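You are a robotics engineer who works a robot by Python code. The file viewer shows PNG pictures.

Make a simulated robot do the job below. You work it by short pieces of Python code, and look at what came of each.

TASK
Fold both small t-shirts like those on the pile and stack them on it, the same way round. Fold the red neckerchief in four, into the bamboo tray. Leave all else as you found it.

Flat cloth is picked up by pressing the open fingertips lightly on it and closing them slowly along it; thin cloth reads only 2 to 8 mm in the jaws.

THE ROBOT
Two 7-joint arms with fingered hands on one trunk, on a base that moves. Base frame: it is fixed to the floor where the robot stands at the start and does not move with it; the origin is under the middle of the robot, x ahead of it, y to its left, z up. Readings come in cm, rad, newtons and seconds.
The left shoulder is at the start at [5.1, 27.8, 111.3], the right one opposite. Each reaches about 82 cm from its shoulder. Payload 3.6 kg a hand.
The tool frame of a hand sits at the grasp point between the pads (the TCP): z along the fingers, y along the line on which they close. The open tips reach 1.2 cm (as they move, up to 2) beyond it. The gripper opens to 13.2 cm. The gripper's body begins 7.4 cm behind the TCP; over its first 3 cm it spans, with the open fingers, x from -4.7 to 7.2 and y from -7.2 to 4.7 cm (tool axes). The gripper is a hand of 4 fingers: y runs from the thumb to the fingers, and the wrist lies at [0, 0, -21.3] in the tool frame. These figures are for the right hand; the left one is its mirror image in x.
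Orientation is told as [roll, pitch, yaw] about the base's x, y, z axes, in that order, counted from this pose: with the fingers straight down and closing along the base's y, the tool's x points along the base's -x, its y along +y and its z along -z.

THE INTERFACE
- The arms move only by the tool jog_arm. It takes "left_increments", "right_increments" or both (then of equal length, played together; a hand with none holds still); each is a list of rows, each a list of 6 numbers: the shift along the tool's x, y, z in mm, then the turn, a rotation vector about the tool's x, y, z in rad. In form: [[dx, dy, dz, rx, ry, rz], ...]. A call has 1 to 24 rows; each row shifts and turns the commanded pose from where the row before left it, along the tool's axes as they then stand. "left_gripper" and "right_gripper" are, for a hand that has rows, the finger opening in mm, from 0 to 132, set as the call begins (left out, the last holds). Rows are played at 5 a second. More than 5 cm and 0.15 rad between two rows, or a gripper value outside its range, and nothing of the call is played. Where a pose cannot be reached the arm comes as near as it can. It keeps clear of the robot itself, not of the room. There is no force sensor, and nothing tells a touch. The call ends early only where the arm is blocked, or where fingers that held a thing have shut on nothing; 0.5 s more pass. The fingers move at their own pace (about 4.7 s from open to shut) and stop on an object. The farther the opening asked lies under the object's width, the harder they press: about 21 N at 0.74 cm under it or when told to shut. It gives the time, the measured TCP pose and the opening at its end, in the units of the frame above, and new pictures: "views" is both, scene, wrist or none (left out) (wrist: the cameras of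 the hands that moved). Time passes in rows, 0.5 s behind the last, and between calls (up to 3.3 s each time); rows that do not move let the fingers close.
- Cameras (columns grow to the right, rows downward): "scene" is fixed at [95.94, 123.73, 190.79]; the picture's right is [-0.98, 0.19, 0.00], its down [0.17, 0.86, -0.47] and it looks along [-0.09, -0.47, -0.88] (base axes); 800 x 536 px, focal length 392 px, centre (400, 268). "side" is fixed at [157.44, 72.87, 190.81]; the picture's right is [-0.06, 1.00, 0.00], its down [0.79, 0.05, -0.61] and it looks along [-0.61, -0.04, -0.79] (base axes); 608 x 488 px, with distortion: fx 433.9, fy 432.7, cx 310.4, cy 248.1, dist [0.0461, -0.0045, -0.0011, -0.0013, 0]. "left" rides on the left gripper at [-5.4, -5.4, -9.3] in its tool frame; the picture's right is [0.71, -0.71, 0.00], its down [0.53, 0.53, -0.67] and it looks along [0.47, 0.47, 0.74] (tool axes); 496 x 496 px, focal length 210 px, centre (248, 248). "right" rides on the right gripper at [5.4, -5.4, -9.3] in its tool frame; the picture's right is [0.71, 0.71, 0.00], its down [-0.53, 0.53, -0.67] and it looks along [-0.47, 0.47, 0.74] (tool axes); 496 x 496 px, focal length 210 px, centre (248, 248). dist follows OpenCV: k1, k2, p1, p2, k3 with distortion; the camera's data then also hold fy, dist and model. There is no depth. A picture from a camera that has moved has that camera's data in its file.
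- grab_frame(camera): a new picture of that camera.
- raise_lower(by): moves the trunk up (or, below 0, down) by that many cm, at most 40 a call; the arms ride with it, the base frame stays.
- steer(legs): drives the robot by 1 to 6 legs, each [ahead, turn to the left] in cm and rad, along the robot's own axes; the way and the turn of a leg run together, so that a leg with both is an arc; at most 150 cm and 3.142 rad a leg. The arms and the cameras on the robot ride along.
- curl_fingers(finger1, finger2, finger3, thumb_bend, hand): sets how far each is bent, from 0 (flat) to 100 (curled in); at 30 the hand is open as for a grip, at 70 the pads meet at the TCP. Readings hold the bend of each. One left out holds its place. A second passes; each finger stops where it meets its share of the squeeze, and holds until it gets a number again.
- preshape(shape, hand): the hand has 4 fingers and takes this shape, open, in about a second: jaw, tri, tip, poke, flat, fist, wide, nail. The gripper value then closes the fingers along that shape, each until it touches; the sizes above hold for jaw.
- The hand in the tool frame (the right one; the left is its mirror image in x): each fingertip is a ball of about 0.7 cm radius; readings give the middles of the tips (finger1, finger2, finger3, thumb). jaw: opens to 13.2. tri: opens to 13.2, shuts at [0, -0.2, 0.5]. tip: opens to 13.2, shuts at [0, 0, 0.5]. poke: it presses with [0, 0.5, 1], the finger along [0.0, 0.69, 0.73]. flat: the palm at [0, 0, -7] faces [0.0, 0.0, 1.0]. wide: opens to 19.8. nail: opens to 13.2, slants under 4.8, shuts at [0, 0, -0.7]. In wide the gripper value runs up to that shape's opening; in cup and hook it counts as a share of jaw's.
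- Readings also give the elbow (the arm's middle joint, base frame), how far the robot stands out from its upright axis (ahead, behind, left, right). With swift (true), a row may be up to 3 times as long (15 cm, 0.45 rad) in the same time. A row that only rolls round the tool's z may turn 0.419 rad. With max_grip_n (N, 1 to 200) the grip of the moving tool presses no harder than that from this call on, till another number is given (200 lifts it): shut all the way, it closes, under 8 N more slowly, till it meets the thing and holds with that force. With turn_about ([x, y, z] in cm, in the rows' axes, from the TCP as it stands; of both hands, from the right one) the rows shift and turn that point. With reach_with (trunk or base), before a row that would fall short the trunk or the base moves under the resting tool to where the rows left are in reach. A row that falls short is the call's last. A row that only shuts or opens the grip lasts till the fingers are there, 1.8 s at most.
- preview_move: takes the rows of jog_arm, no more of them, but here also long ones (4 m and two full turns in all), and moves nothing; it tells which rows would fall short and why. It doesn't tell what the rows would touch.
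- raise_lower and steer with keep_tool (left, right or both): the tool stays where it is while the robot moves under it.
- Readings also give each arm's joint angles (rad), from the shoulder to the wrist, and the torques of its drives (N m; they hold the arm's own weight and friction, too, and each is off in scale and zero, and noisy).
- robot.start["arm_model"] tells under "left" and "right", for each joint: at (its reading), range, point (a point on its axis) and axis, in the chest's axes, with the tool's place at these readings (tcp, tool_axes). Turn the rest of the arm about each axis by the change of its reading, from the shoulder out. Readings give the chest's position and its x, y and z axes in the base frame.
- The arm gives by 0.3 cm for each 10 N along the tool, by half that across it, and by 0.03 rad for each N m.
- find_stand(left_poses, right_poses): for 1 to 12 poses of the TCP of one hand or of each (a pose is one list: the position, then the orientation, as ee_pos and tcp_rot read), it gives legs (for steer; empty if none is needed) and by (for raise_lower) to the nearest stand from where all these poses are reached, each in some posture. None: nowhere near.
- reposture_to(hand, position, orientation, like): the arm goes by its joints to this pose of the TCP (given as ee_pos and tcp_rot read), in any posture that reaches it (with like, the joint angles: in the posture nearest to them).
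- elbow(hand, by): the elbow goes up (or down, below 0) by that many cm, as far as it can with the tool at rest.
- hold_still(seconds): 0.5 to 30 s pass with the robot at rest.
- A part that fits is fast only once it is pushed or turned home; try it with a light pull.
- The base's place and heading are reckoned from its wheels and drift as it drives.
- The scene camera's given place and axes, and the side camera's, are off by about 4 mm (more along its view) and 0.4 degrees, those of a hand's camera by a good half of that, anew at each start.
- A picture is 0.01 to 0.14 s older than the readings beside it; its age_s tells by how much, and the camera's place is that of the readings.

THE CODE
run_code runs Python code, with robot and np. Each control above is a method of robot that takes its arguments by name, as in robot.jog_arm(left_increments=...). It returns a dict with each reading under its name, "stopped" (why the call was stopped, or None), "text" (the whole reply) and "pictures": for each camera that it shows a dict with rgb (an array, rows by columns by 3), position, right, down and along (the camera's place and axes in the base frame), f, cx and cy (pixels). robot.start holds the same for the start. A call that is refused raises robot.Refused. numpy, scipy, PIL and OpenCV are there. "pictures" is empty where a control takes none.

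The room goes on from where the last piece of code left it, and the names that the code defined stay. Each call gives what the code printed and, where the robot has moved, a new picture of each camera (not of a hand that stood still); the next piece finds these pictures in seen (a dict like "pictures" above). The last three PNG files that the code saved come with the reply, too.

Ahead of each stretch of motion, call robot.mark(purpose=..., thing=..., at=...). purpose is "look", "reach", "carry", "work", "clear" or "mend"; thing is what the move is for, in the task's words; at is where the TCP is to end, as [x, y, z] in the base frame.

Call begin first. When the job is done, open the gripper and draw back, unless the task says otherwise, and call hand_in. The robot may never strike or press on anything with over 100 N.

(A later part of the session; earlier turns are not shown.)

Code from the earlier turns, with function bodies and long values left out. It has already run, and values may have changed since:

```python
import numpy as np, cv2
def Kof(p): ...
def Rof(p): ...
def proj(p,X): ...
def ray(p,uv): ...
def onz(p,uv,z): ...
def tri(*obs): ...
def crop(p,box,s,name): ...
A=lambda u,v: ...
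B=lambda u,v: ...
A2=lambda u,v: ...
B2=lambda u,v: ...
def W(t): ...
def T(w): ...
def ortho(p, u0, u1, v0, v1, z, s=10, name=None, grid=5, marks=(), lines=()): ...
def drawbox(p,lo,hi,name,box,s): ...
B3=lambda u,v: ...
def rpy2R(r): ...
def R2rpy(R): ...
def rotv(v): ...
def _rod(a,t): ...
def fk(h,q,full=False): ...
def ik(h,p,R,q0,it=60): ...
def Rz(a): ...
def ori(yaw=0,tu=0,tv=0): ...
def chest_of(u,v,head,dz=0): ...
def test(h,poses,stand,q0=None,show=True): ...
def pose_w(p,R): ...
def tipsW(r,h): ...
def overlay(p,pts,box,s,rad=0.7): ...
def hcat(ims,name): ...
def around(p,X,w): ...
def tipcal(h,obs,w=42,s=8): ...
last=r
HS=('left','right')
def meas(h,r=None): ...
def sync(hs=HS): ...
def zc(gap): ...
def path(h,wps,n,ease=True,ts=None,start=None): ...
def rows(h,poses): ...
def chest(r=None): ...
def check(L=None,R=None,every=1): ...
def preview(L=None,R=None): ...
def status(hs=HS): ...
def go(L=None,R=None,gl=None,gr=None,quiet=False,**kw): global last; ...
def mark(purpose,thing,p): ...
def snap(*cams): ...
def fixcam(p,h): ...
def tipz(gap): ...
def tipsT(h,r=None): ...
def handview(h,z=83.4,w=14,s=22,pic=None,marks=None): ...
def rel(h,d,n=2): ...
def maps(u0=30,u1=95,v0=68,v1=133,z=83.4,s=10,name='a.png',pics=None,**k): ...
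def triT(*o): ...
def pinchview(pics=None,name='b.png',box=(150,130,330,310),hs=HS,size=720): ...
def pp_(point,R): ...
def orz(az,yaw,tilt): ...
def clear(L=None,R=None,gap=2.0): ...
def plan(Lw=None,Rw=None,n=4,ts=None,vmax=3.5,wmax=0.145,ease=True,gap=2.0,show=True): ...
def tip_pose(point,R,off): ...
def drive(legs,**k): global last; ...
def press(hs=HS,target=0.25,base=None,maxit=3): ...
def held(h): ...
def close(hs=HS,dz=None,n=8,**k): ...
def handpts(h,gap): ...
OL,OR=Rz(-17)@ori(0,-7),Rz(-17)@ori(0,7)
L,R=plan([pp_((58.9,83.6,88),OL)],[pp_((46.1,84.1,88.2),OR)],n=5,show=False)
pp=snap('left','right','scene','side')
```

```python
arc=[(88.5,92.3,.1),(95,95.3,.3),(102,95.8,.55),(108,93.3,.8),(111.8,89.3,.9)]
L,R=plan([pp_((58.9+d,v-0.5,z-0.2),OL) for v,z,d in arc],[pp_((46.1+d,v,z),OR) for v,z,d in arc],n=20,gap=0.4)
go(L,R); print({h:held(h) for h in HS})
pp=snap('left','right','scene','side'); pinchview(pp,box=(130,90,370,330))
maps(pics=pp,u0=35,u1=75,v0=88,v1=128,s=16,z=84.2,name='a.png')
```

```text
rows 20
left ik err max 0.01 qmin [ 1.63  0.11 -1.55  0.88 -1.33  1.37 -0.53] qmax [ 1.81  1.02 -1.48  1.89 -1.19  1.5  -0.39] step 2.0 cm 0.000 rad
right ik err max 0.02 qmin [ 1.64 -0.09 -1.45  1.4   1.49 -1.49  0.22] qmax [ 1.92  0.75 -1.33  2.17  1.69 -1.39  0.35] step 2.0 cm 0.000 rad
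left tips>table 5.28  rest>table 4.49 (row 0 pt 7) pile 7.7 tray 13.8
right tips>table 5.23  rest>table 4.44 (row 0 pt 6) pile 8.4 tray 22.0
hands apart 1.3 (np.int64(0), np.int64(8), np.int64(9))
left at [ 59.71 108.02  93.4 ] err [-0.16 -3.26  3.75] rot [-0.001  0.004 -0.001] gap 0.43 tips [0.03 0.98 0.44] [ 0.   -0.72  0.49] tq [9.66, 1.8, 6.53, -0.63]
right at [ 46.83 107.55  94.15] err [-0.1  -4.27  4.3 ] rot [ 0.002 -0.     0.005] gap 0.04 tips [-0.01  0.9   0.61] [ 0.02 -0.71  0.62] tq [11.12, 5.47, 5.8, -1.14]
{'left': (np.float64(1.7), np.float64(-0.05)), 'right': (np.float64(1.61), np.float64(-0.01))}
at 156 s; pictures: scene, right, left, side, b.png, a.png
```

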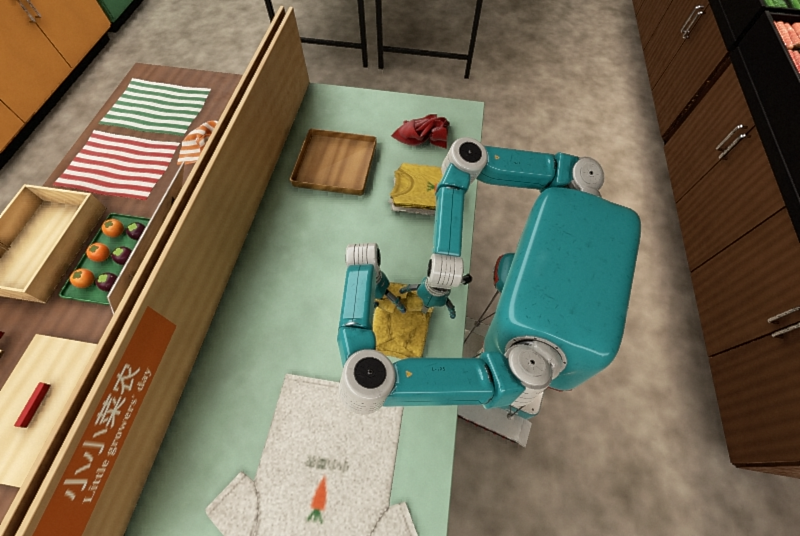

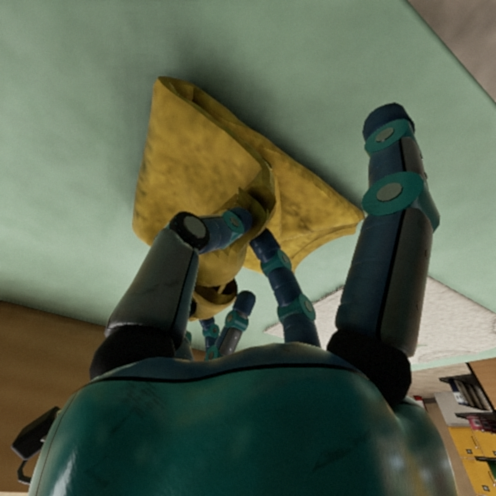

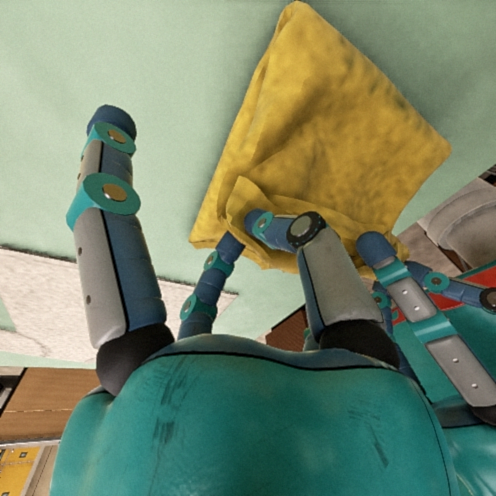

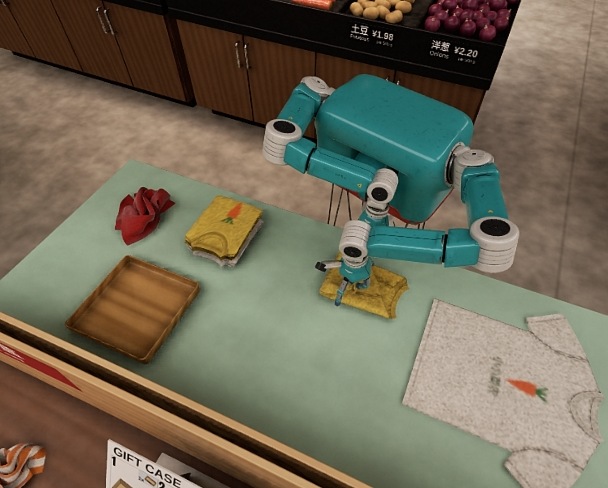

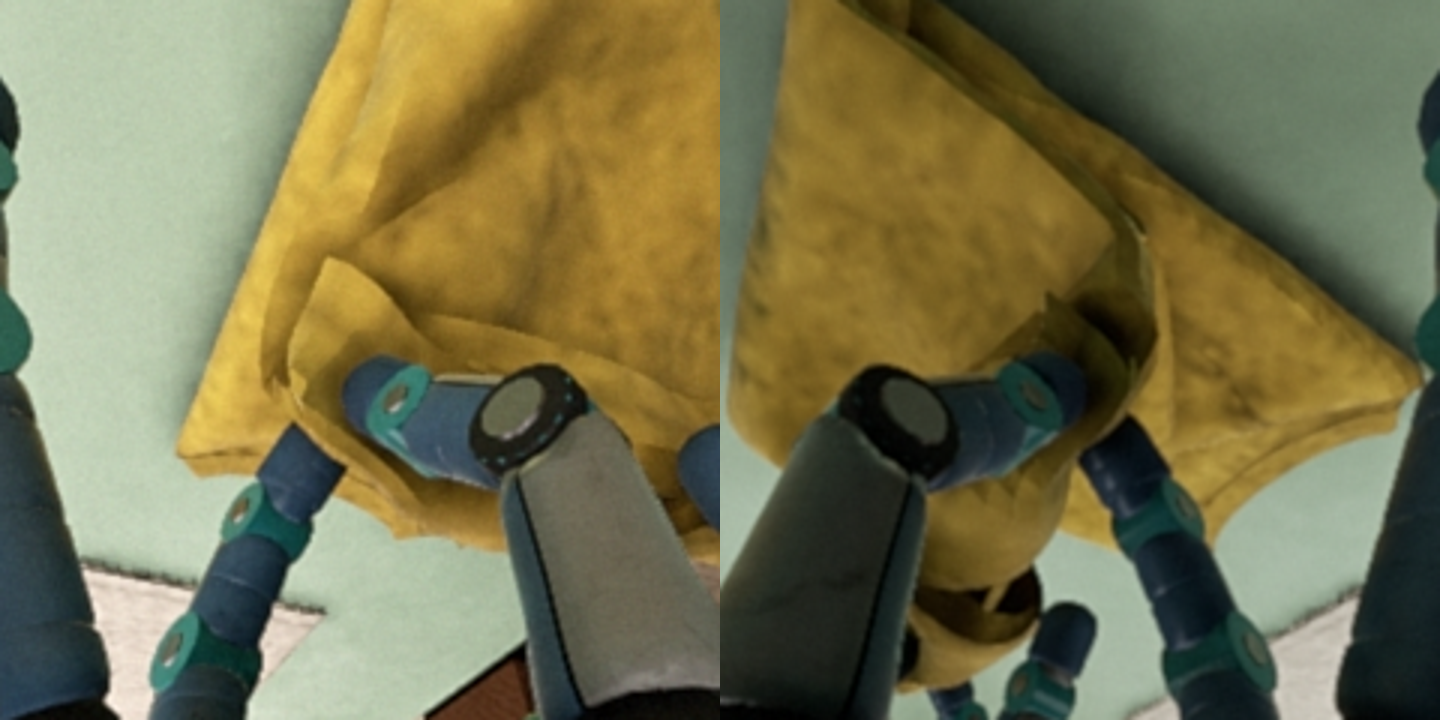

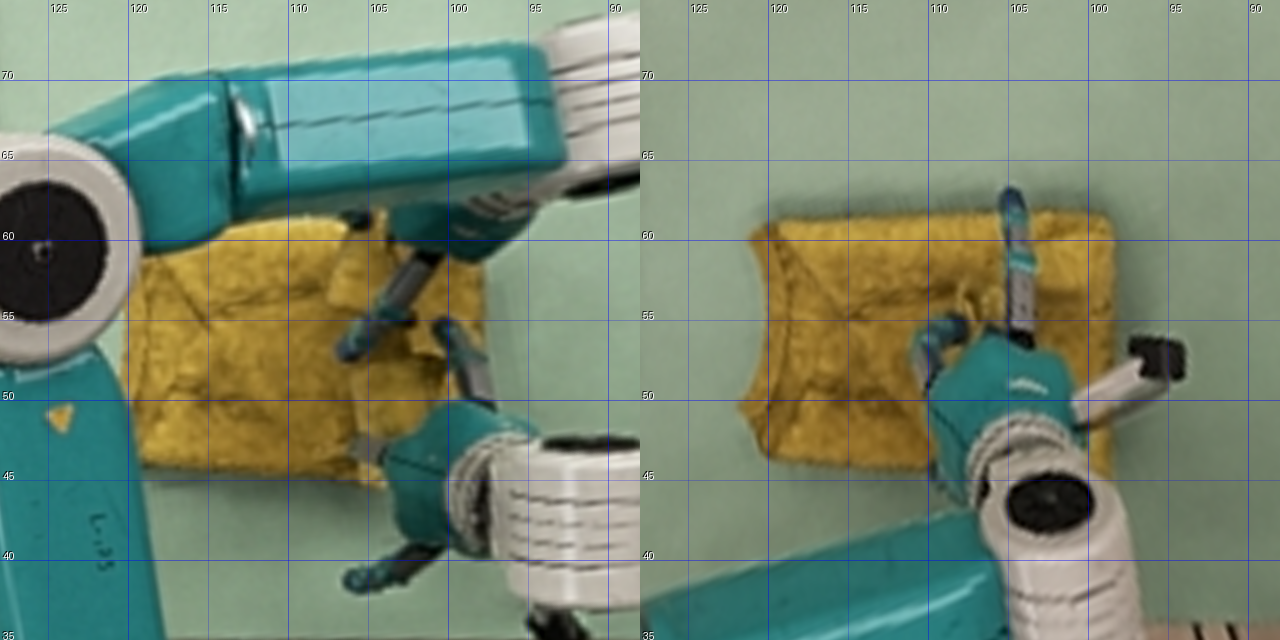

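```python
print(last['text'])
```

```text
time: 155.8
left_ee_pos: [92.34, 81.82, 92.95]
left_tcp_rot: [-0.002, 0.126, -0.651]
left_finger_gap: 0.43
left_shape: tip
left_bend: [27.0, 68.0, 27.0, 70.0]
left_fingertips: [[-7.55, 0.07, 0.51], [0.03, 0.98, 0.44], [7.61, 0.03, 0.36], [0.0, -0.72, 0.49]]
left_joint angles: [1.707, 0.955, -1.506, 1.824, -1.248, 1.438, -0.44]
left_joint torques: [9.66, 1.8, 6.53, -0.63, 0.12, -0.03, -0.05]
left_elbow: [98.12, 108.6, 118.9]
right_ee_pos: [79.59, 85.32, 93.4]
right_tcp_rot: [0.002, -0.122, -0.645]
right_finger_gap: 0.04
right_shape: tip
right_bend: [28.0, 68.0, 27.0, 70.0]
right_fingertips: [[7.59, 0.03, 0.41], [-0.01, 0.9, 0.61], [-7.51, 0.01, 0.45], [0.02, -0.71, 0.62]]
right_joint angles: [1.918, 0.087, -1.349, 1.593, 1.662, -1.468, 0.347]
right_joint torques: [11.12, 5.47, 5.8, -1.14, -0.09, 0.07, -0.12]
right_elbow: [65.9, 60.6, 118.21]
right hand out of reach, approached as far as the arm can: row 16 (row 16: the arm would meet the robot's body; short by 1.1 cm and 0.0 rad)
left joints allow a turn about the tool's z of: [2.618, -4.014]
right joints allow a turn about the tool's z of: [0.0, -3.316]
trunk travel left (down, up): [-37.3, 30.3]
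robot x, y, heading: [47.75, 92.05, -0.619]
stands out: [52.0, 26.0, 49.0, 36.0]
chest position: [48.56, 91.7, 109.57]
chest axes: [[0.815, -0.5771, -0.0512], [0.5779, 0.8161, 0.0], [0.0418, -0.0297, 0.9987]]
at 156 s; pictures: none, as the robot has not moved
```

```python
_go=open('lib4.py').read()
_go=_go[_go.index('def go('):_go.index('def mark(')].replace("if last['stopped']:","short=[l for l in last['text'].split('\\n') if 'out of reach' in l or 'blocked' in l or 'short' in l]\n        if short or last['stopped']:").replace("print('STOPPED',last['stopped']); status([h for h,ps in (('left',L),('right',R)) if ps]); return False","print('STOPPED',last['stopped'],short); status([h for h,ps in (('left',L),('right',R)) if ps]); sync([h for h,ps in (('left',L),('right',R)) if ps]); raise RuntimeError('stopped')")
exec(_go)
drive([[0,np.radians(21)]],keep_tool='both')
print({h:held(h) for h in HS})
pp=snap('left','right','scene','side')
maps(pics=pp,u0=35,u1=75,v0=88,v1=128,s=16,z=84.2,name='a.png')
hcat([ortho(fixcam(pp[h],h),35,75,88,128,84.2,16) for h in HS],'b.png')
```

```text
base [ 12.9 101.1] head 6.7 None chest z 109.56
left [ 59.37 108.79  93.39]
right [ 46.46 108.08  94.07]
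{'left': (np.float64(1.7), np.float64(-0.05)), 'right': (np.float64(1.61), np.float64(-0.01))}
at 160 s; pictures: scene, right, left, side, a.png, b.png
```

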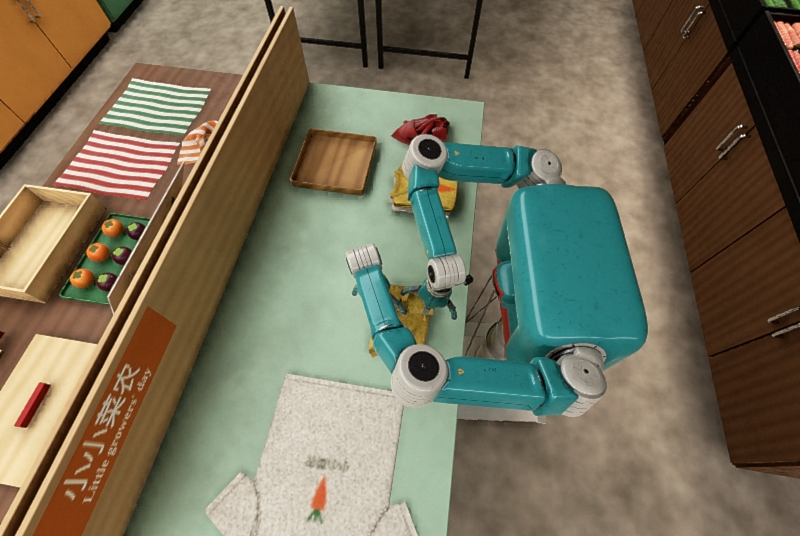

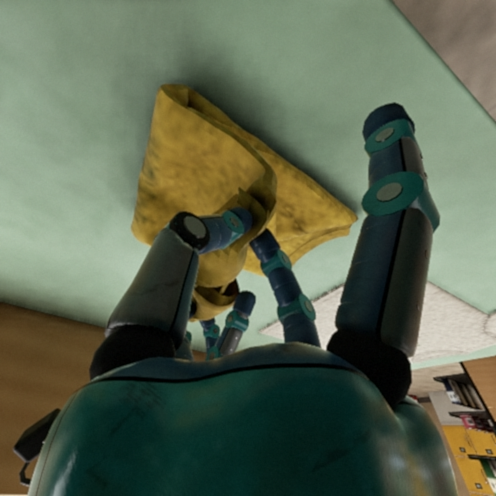

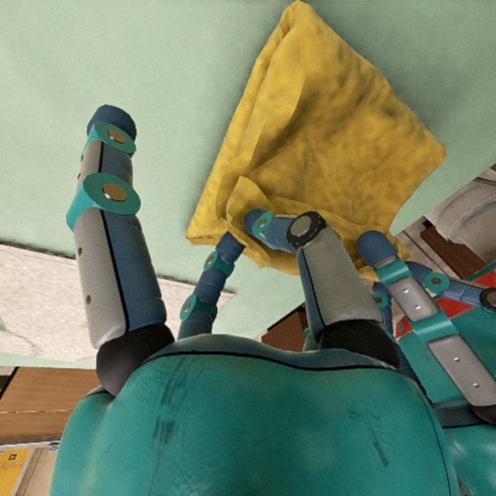

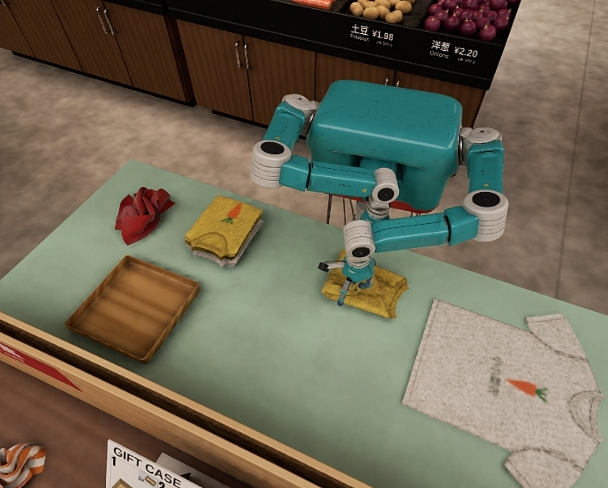

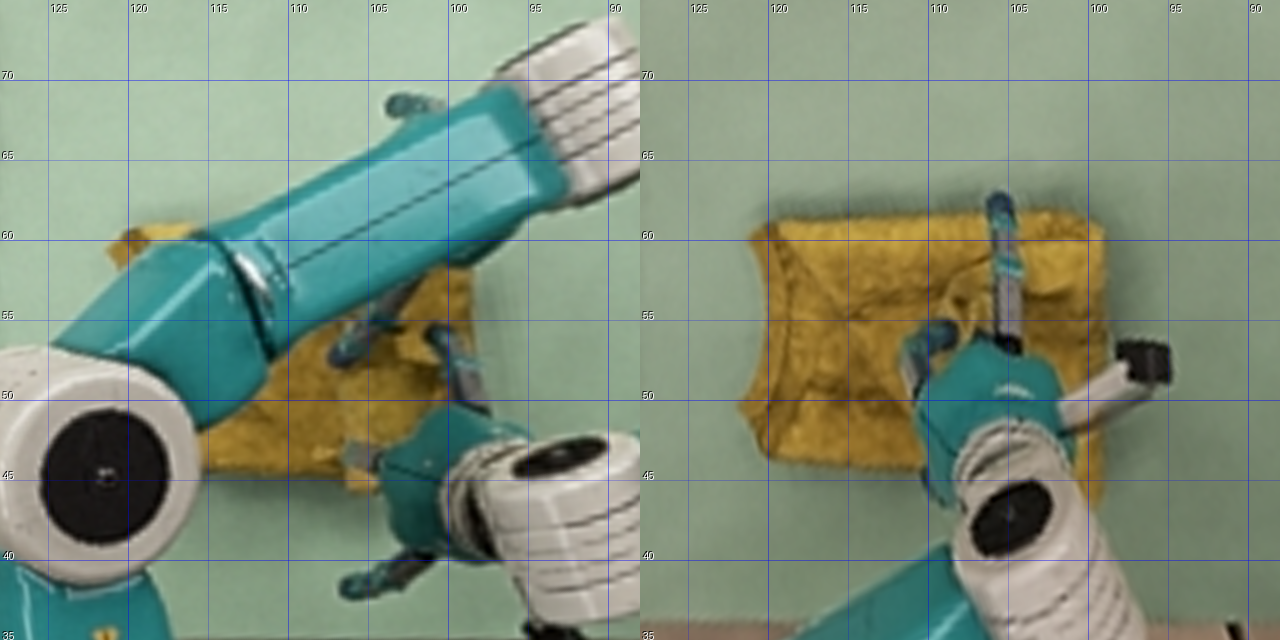

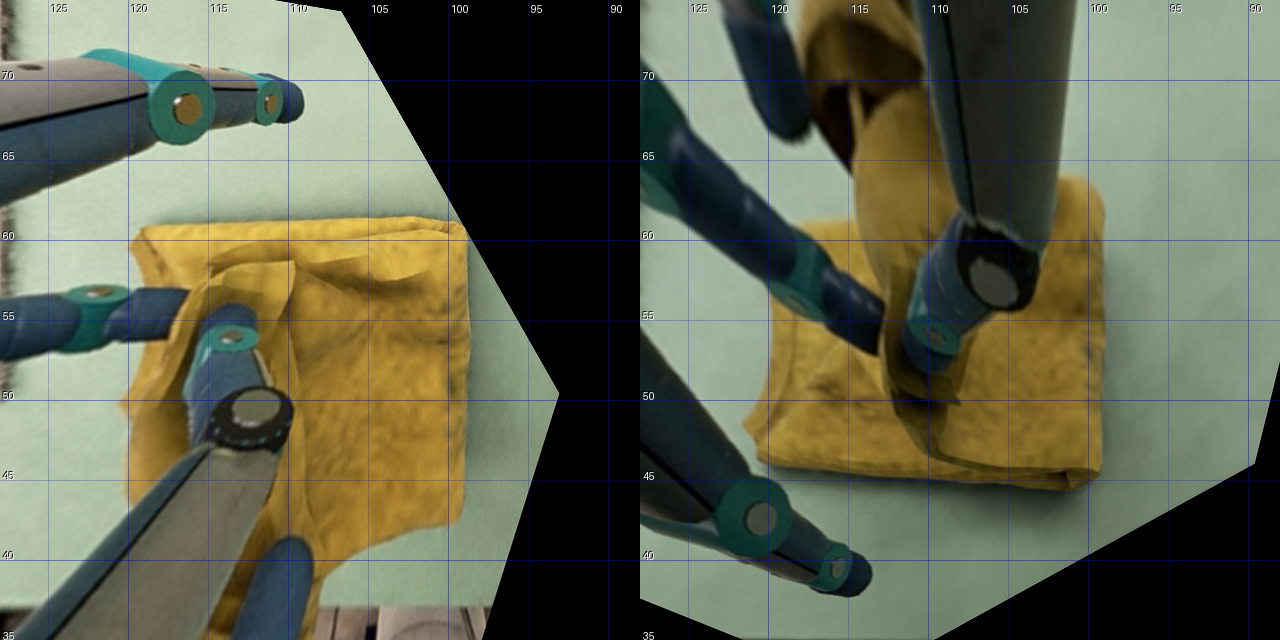

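```python
L,R=plan([pp_((59.6,112,91),OL),pp_((59.7,114.2,87.5),OL)],[pp_((46.9,112,91.4),OR),pp_((47.1,114.3,87.8),OR)],n=7,gap=0.4)
go(L,R); print({h:held(h) for h in HS})
pp=snap('left','right','scene','side')
maps(pics=pp,u0=35,u1=75,v0=88,v1=128,s=16,z=84.2,name='a.png')
hcat([ortho(fixcam(pp[h],h),35,75,88,128,84.8,16) for h in HS],'b.png')
```

```text
rows 7
left ik err max 0.02 qmin [ 1.67  0.49 -1.54  1.38 -1.33  1.43 -0.81] qmax [ 1.77  0.57 -1.48  1.46 -1.26  1.51 -0.75] step 1.3 cm 0.008 rad
right ik err max 0.01 qmin [ 1.81  0.12 -1.47  1.56  1.6  -1.47  0.64] qmax [ 1.86  0.33 -1.4   1.81  1.67 -1.41  0.68] step 1.5 cm 0.007 rad
left tips>table 4.05  rest>table 3.26 (row 6 pt 7) pile 30.8 tray 36.8
right tips>table 4.10  rest>table 3.31 (row 6 pt 6) pile 32.9 tray 42.3
hands apart 1.4 (np.int64(6), np.int64(3), np.int64(5))
left at [ 59.75 114.16  88.04] err [-0.01 -0.03 -0.01] rot [ 0.004 -0.001  0.003] gap 0.43 tips [0.03 0.98 0.44] [ 0.   -0.72  0.49] tq [11.44, 3.42, 6.15, -0.03]
right at [ 47.   114.32  88.37] err [-0.04 -0.    0.02] rot [ 0.001  0.003 -0.002] gap 0.04 tips [-0.01  0.9   0.61] [ 0.02 -0.71  0.62] tq [11.61, 3.73, 5.09, -1.18]
{'left': (np.float64(1.7), np.float64(-0.05)), 'right': (np.float64(1.61), np.float64(-0.01))}
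at 162 s; pictures: scene, right, left, side, a.png, b.png
```

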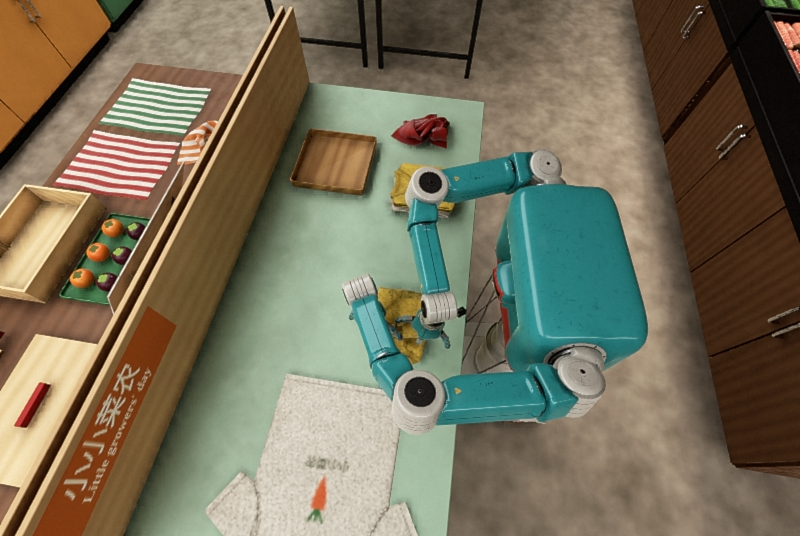

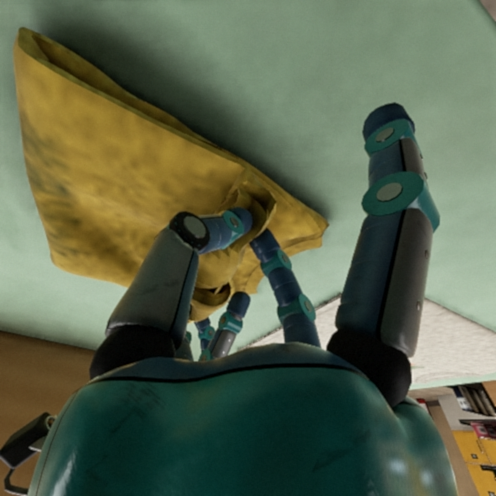

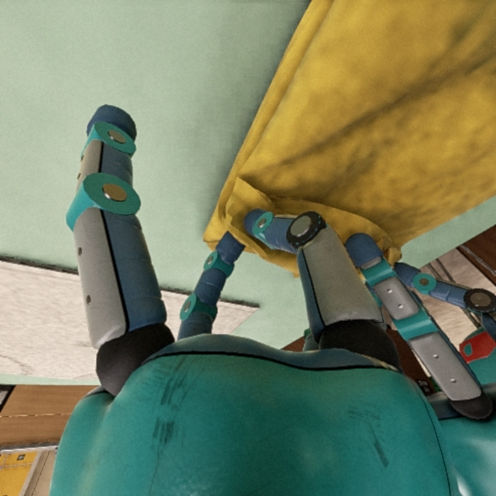

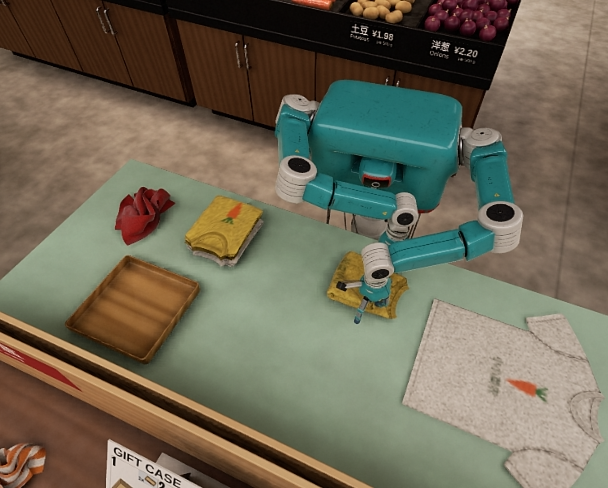

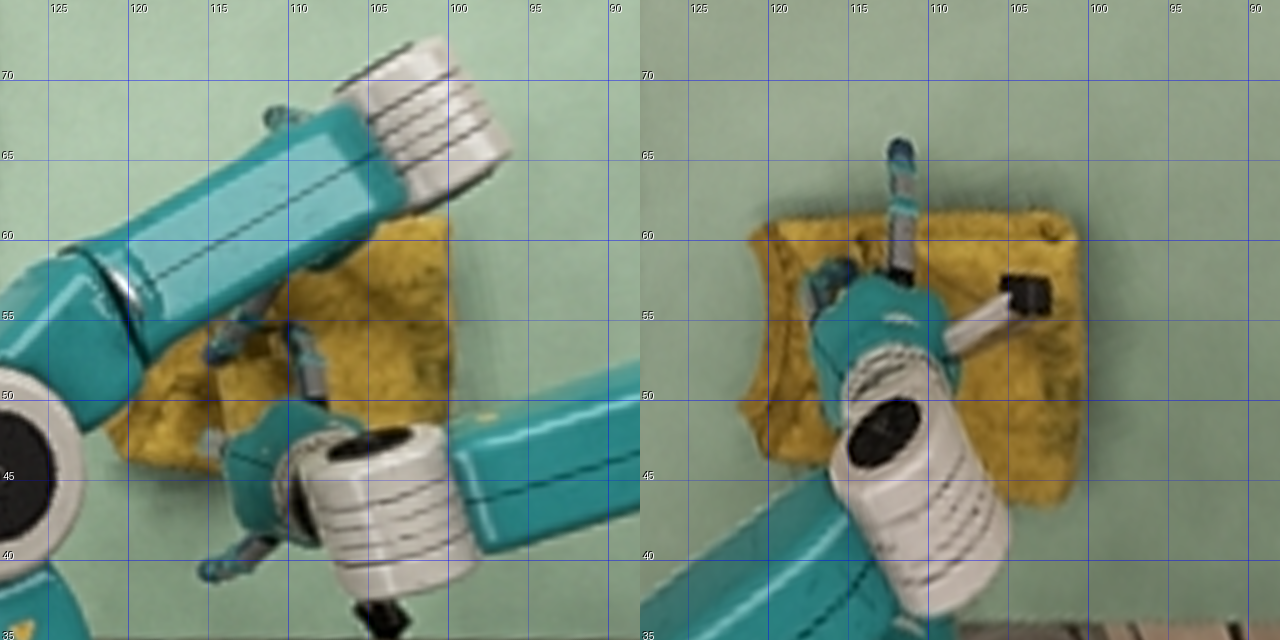

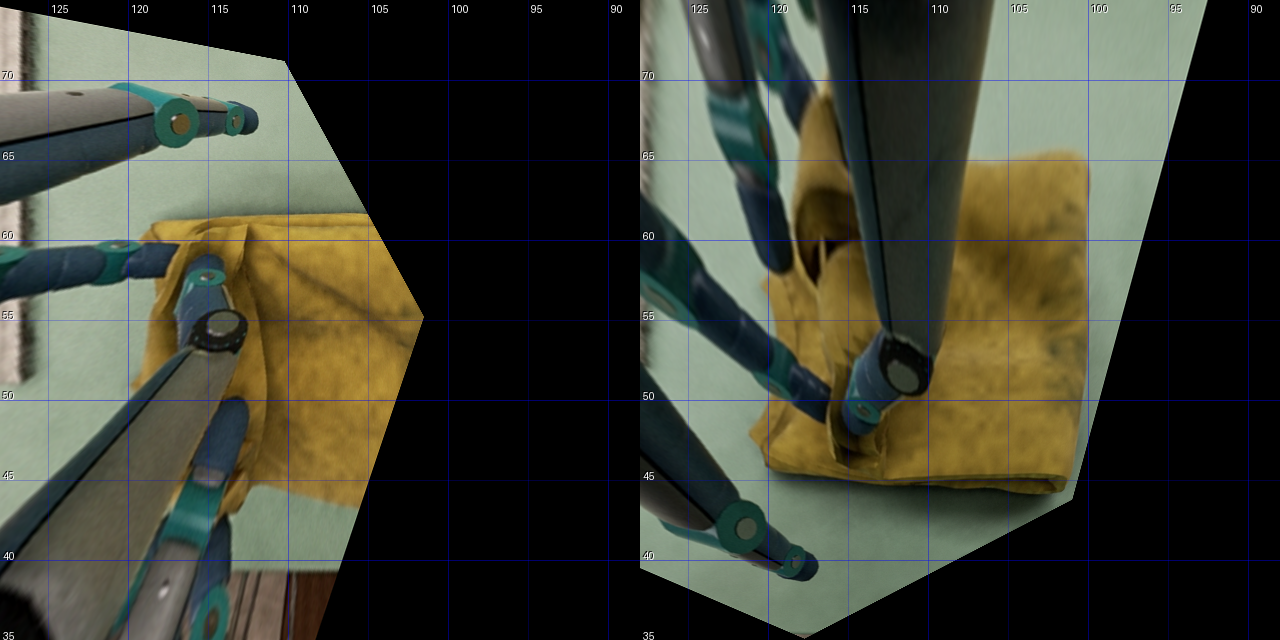

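```python
def tx(R,deg): return R@rotv([np.radians(deg),0,0])
th=(0,-2.9,0.55)
OL2,OR2=tx(OL,-20),tx(OR,-20)
mark('work','yellow t-shirt',(60,124,87))
L,R=plan([tip_pose((59.0,111.6,88.0),tx(OL,-4),th),tip_pose((58.9,110,87.6),tx(OL,-14),th),tip_pose((59.0,110,86.2),OL2,th)],[tip_pose((46.3,111.7,88.2),tx(OR,-4),th),tip_pose((46.4,110,87.8),tx(OR,-14),th),tip_pose((46.6,110,86.35),OR2,th)],n=10,ts=[4,7,10],gap=4.5)
go(L,R,gl=45,gr=45,quiet=True)
pp=snap('left','right'); pinchview(pp,box=(130,90,370,330),name='c.png')
L,R=plan([tip_pose((59.0,113,86.1),OL2,th),tip_pose((59.0,117,85.8),OL2,th)],[tip_pose((46.8,113,86.3),OR2,th),tip_pose((47.0,117,86.0),OR2,th)],n=9,gap=4.5)
go(L,R)
pp=snap('left','right','scene','side'); pinchview(pp,box=(130,90,370,330))
maps(pics=pp,u0=35,u1=75,v0=88,v1=128,s=16,z=84.8,name='a.png')
```

```text
rows 10
left ik err max 0.02 qmin [ 1.67  0.35 -1.66  1.36 -1.45  1.44 -0.81] qmax [ 1.78  0.57 -1.53  1.45 -1.34  1.58 -0.68] step 1.0 cm 0.072 rad
right ik err max 0.01 qmin [ 1.71  0.13 -1.5   1.57  1.22 -1.41  0.64] qmax [ 1.8   0.35 -1.46  1.96  1.59 -1.18  0.88] step 1.1 cm 0.072 rad
left tips>table 2.75  rest>table 2.93 (row 9 pt 7) pile 28.5 tray 34.7
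right tips>table 2.65  rest>table 2.83 (row 9 pt 6) pile 32.4 tray 44.2
hands apart 1.5 (np.int64(0), np.int64(4), np.int64(14))
rows 9
left ik err max 0.01 qmin [ 1.75  0.36 -1.7   1.38 -1.49  1.54 -0.72] qmax [ 1.78  0.54 -1.66  1.52 -1.45  1.58 -0.69] step 1.0 cm 0.000 rad
right ik err max 0.02 qmin [ 1.72  0.15 -1.51  1.67  1.23 -1.17  0.79] qmax [ 1.75  0.33 -1.49  1.94  1.28 -1.16  0.87] step 1.0 cm 0.000 rad
left tips>table 2.35  rest>table 2.53 (row 8 pt 7) pile 29.0 tray 35.1
right tips>table 2.30  rest>table 2.48 (row 8 pt 6) pile 32.9 tray 44.7
hands apart 1.2 (np.int64(8), np.int64(4), np.int64(14))
left at [ 59.85 119.39  87.31] err [-0.07  0.02  0.01] rot [-0.001  0.004 -0.004] gap 4.39 tips [-0.02  2.98  0.49] [ 0.03 -2.95  0.57] tq [10.6, 2.43, 5.65, -0.63]
right at [ 47.47 119.54  87.55] err [-0.09  0.06  0.05] rot [-0.002  0.001 -0.004] gap 4.5 tips [0.01 2.86 0.48] [ 0.05 -2.91  0.54] tq [12.56, 3.15, 5.71, -1.27]
at 168 s; pictures: scene, right, left, side, c.png, b.png, a.png
```

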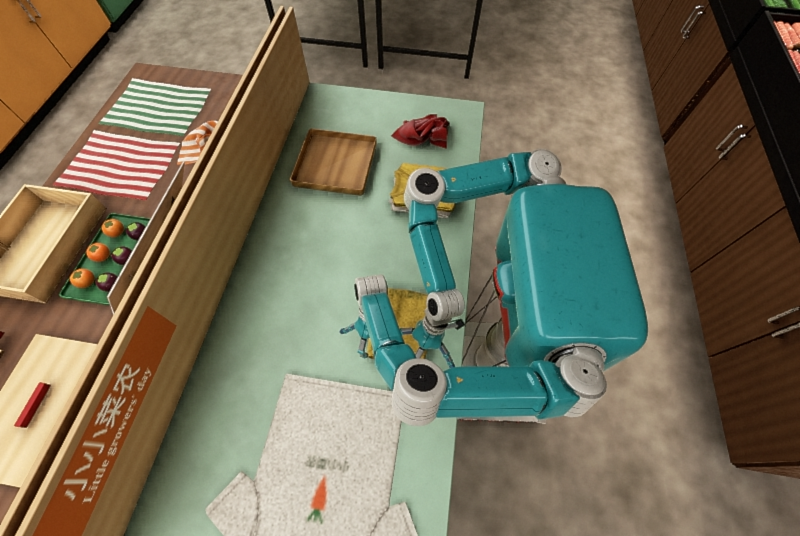

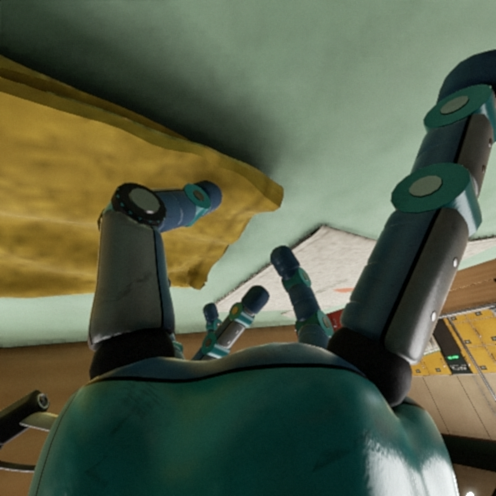

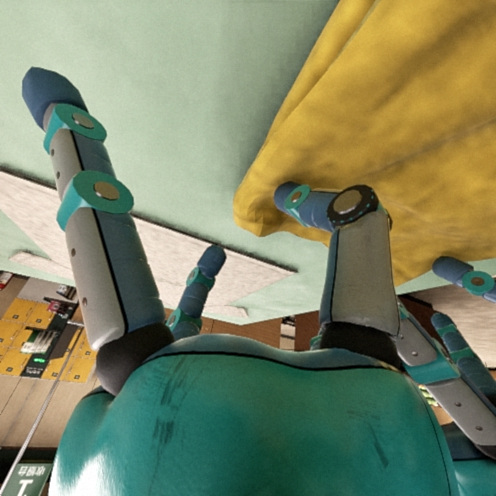

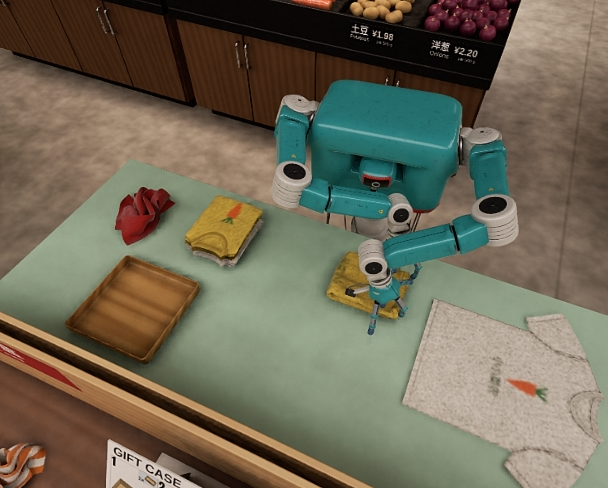

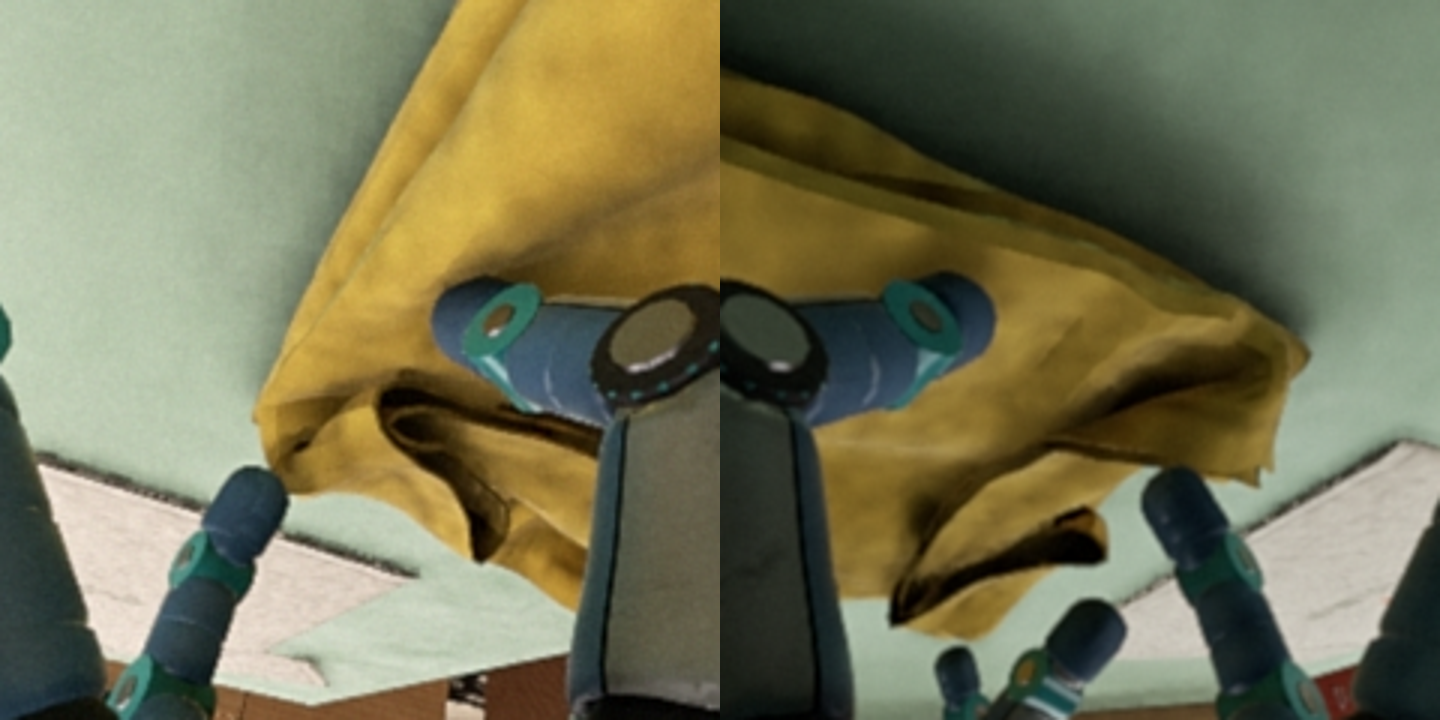

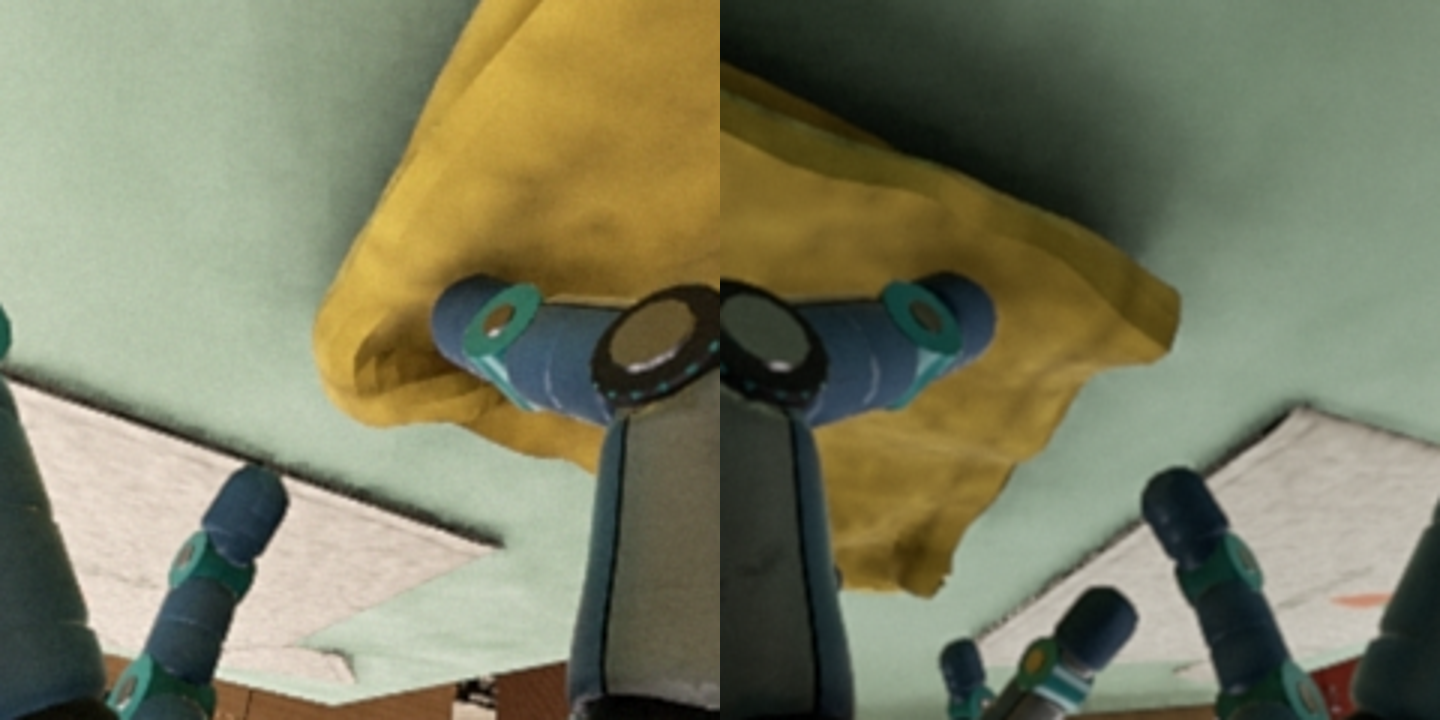

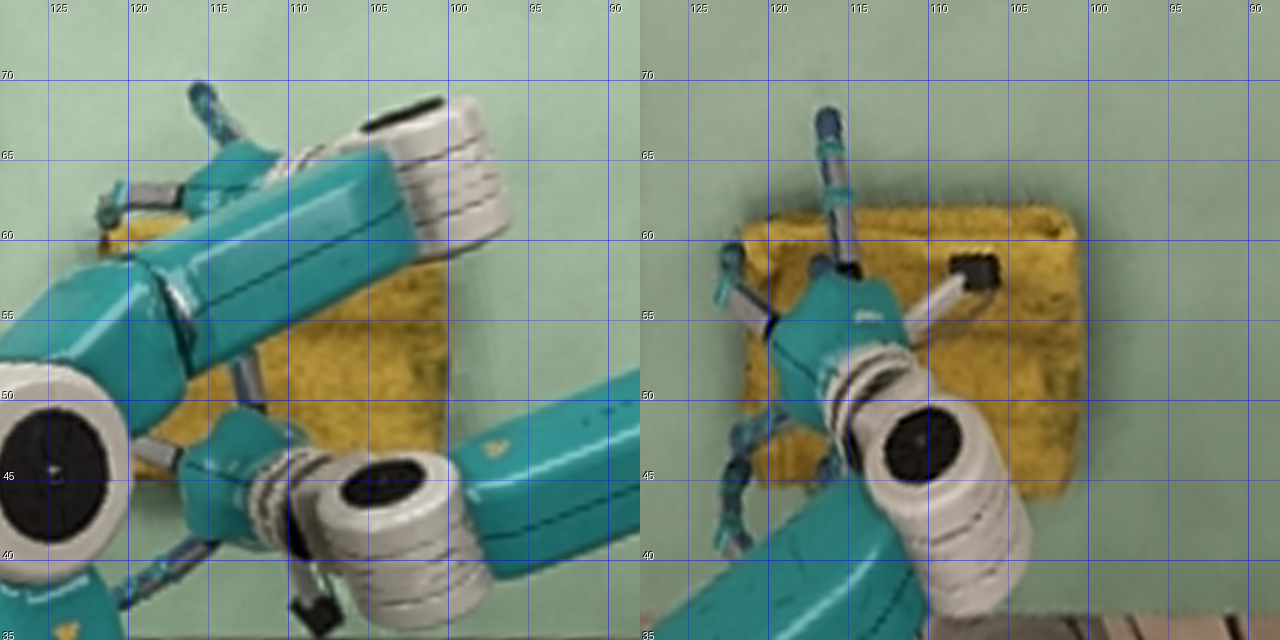

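```python
L,R=plan([tip_pose((59.0,119.8,85.8),OL2,th),tip_pose((59.1,121,87),OL2,th),pp_((59.8,117,92),tx(OL,-8)),pp_((59.8,103,91.5),OL)],[tip_pose((47.0,118.5,86.1),OR2,th),tip_pose((47.0,119,87.3),OR2,th),pp_((47,116.5,92.2),tx(OR,-8)),pp_((46.7,103.3,91.7),OR)],n=18,ts=[3,5,10,18],gap=5,ease=False)
mark('reach','yellow t-shirt',(59.8,102,84))
go(L,R,gl=52,gr=52)
pp=snap('left','right','scene','side')
maps(pics=pp,u0=35,u1=75,v0=88,v1=128,s=16,z=84.8,name='a.png')
hcat([ortho(fixcam(pp[h],h),35,75,88,128,84.8,16) for h in HS],'b.png')
```

```text
rows 18
left ik err max 0.01 qmin [ 1.74  0.27 -1.7   1.17 -1.51  1.51 -0.8 ] qmax [ 1.79  0.67 -1.49  1.59 -1.25  1.55 -0.72] step 2.0 cm 0.042 rad
right ik err max 0.02 qmin [ 1.74  0.09 -1.48  1.56  1.28 -1.46  0.67] qmax [ 1.85  0.48 -1.38  2.01  1.62 -1.17  0.77] step 2.0 cm 0.042 rad
left tips>table 2.27  rest>table 2.53 (row 0 pt 7) pile 24.3 tray 30.3
right tips>table 2.23  rest>table 2.49 (row 0 pt 6) pile 26.4 tray 36.9
hands apart 0.8 (np.int64(5), np.int64(3), np.int64(5))
left at [ 59.81 102.97  91.96] err [-0.05 -0.01 -0.09] rot [-0.001  0.002 -0.001] gap 5.08 tips [0.   3.29 0.46] [ 0.01 -3.34  0.59] tq [11.09, 3.97, 5.62, -0.52]
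right at [ 46.54 103.29  92.21] err [-0.1  -0.03 -0.04] rot [ 0.005 -0.001 -0.003] gap 5.22 tips [-0.01  3.29  0.43] [-0.08 -3.23  0.46] tq [13.12, 3.65, 5.43, -1.61]
at 172 s; pictures: scene, right, left, side, a.png, b.png
```

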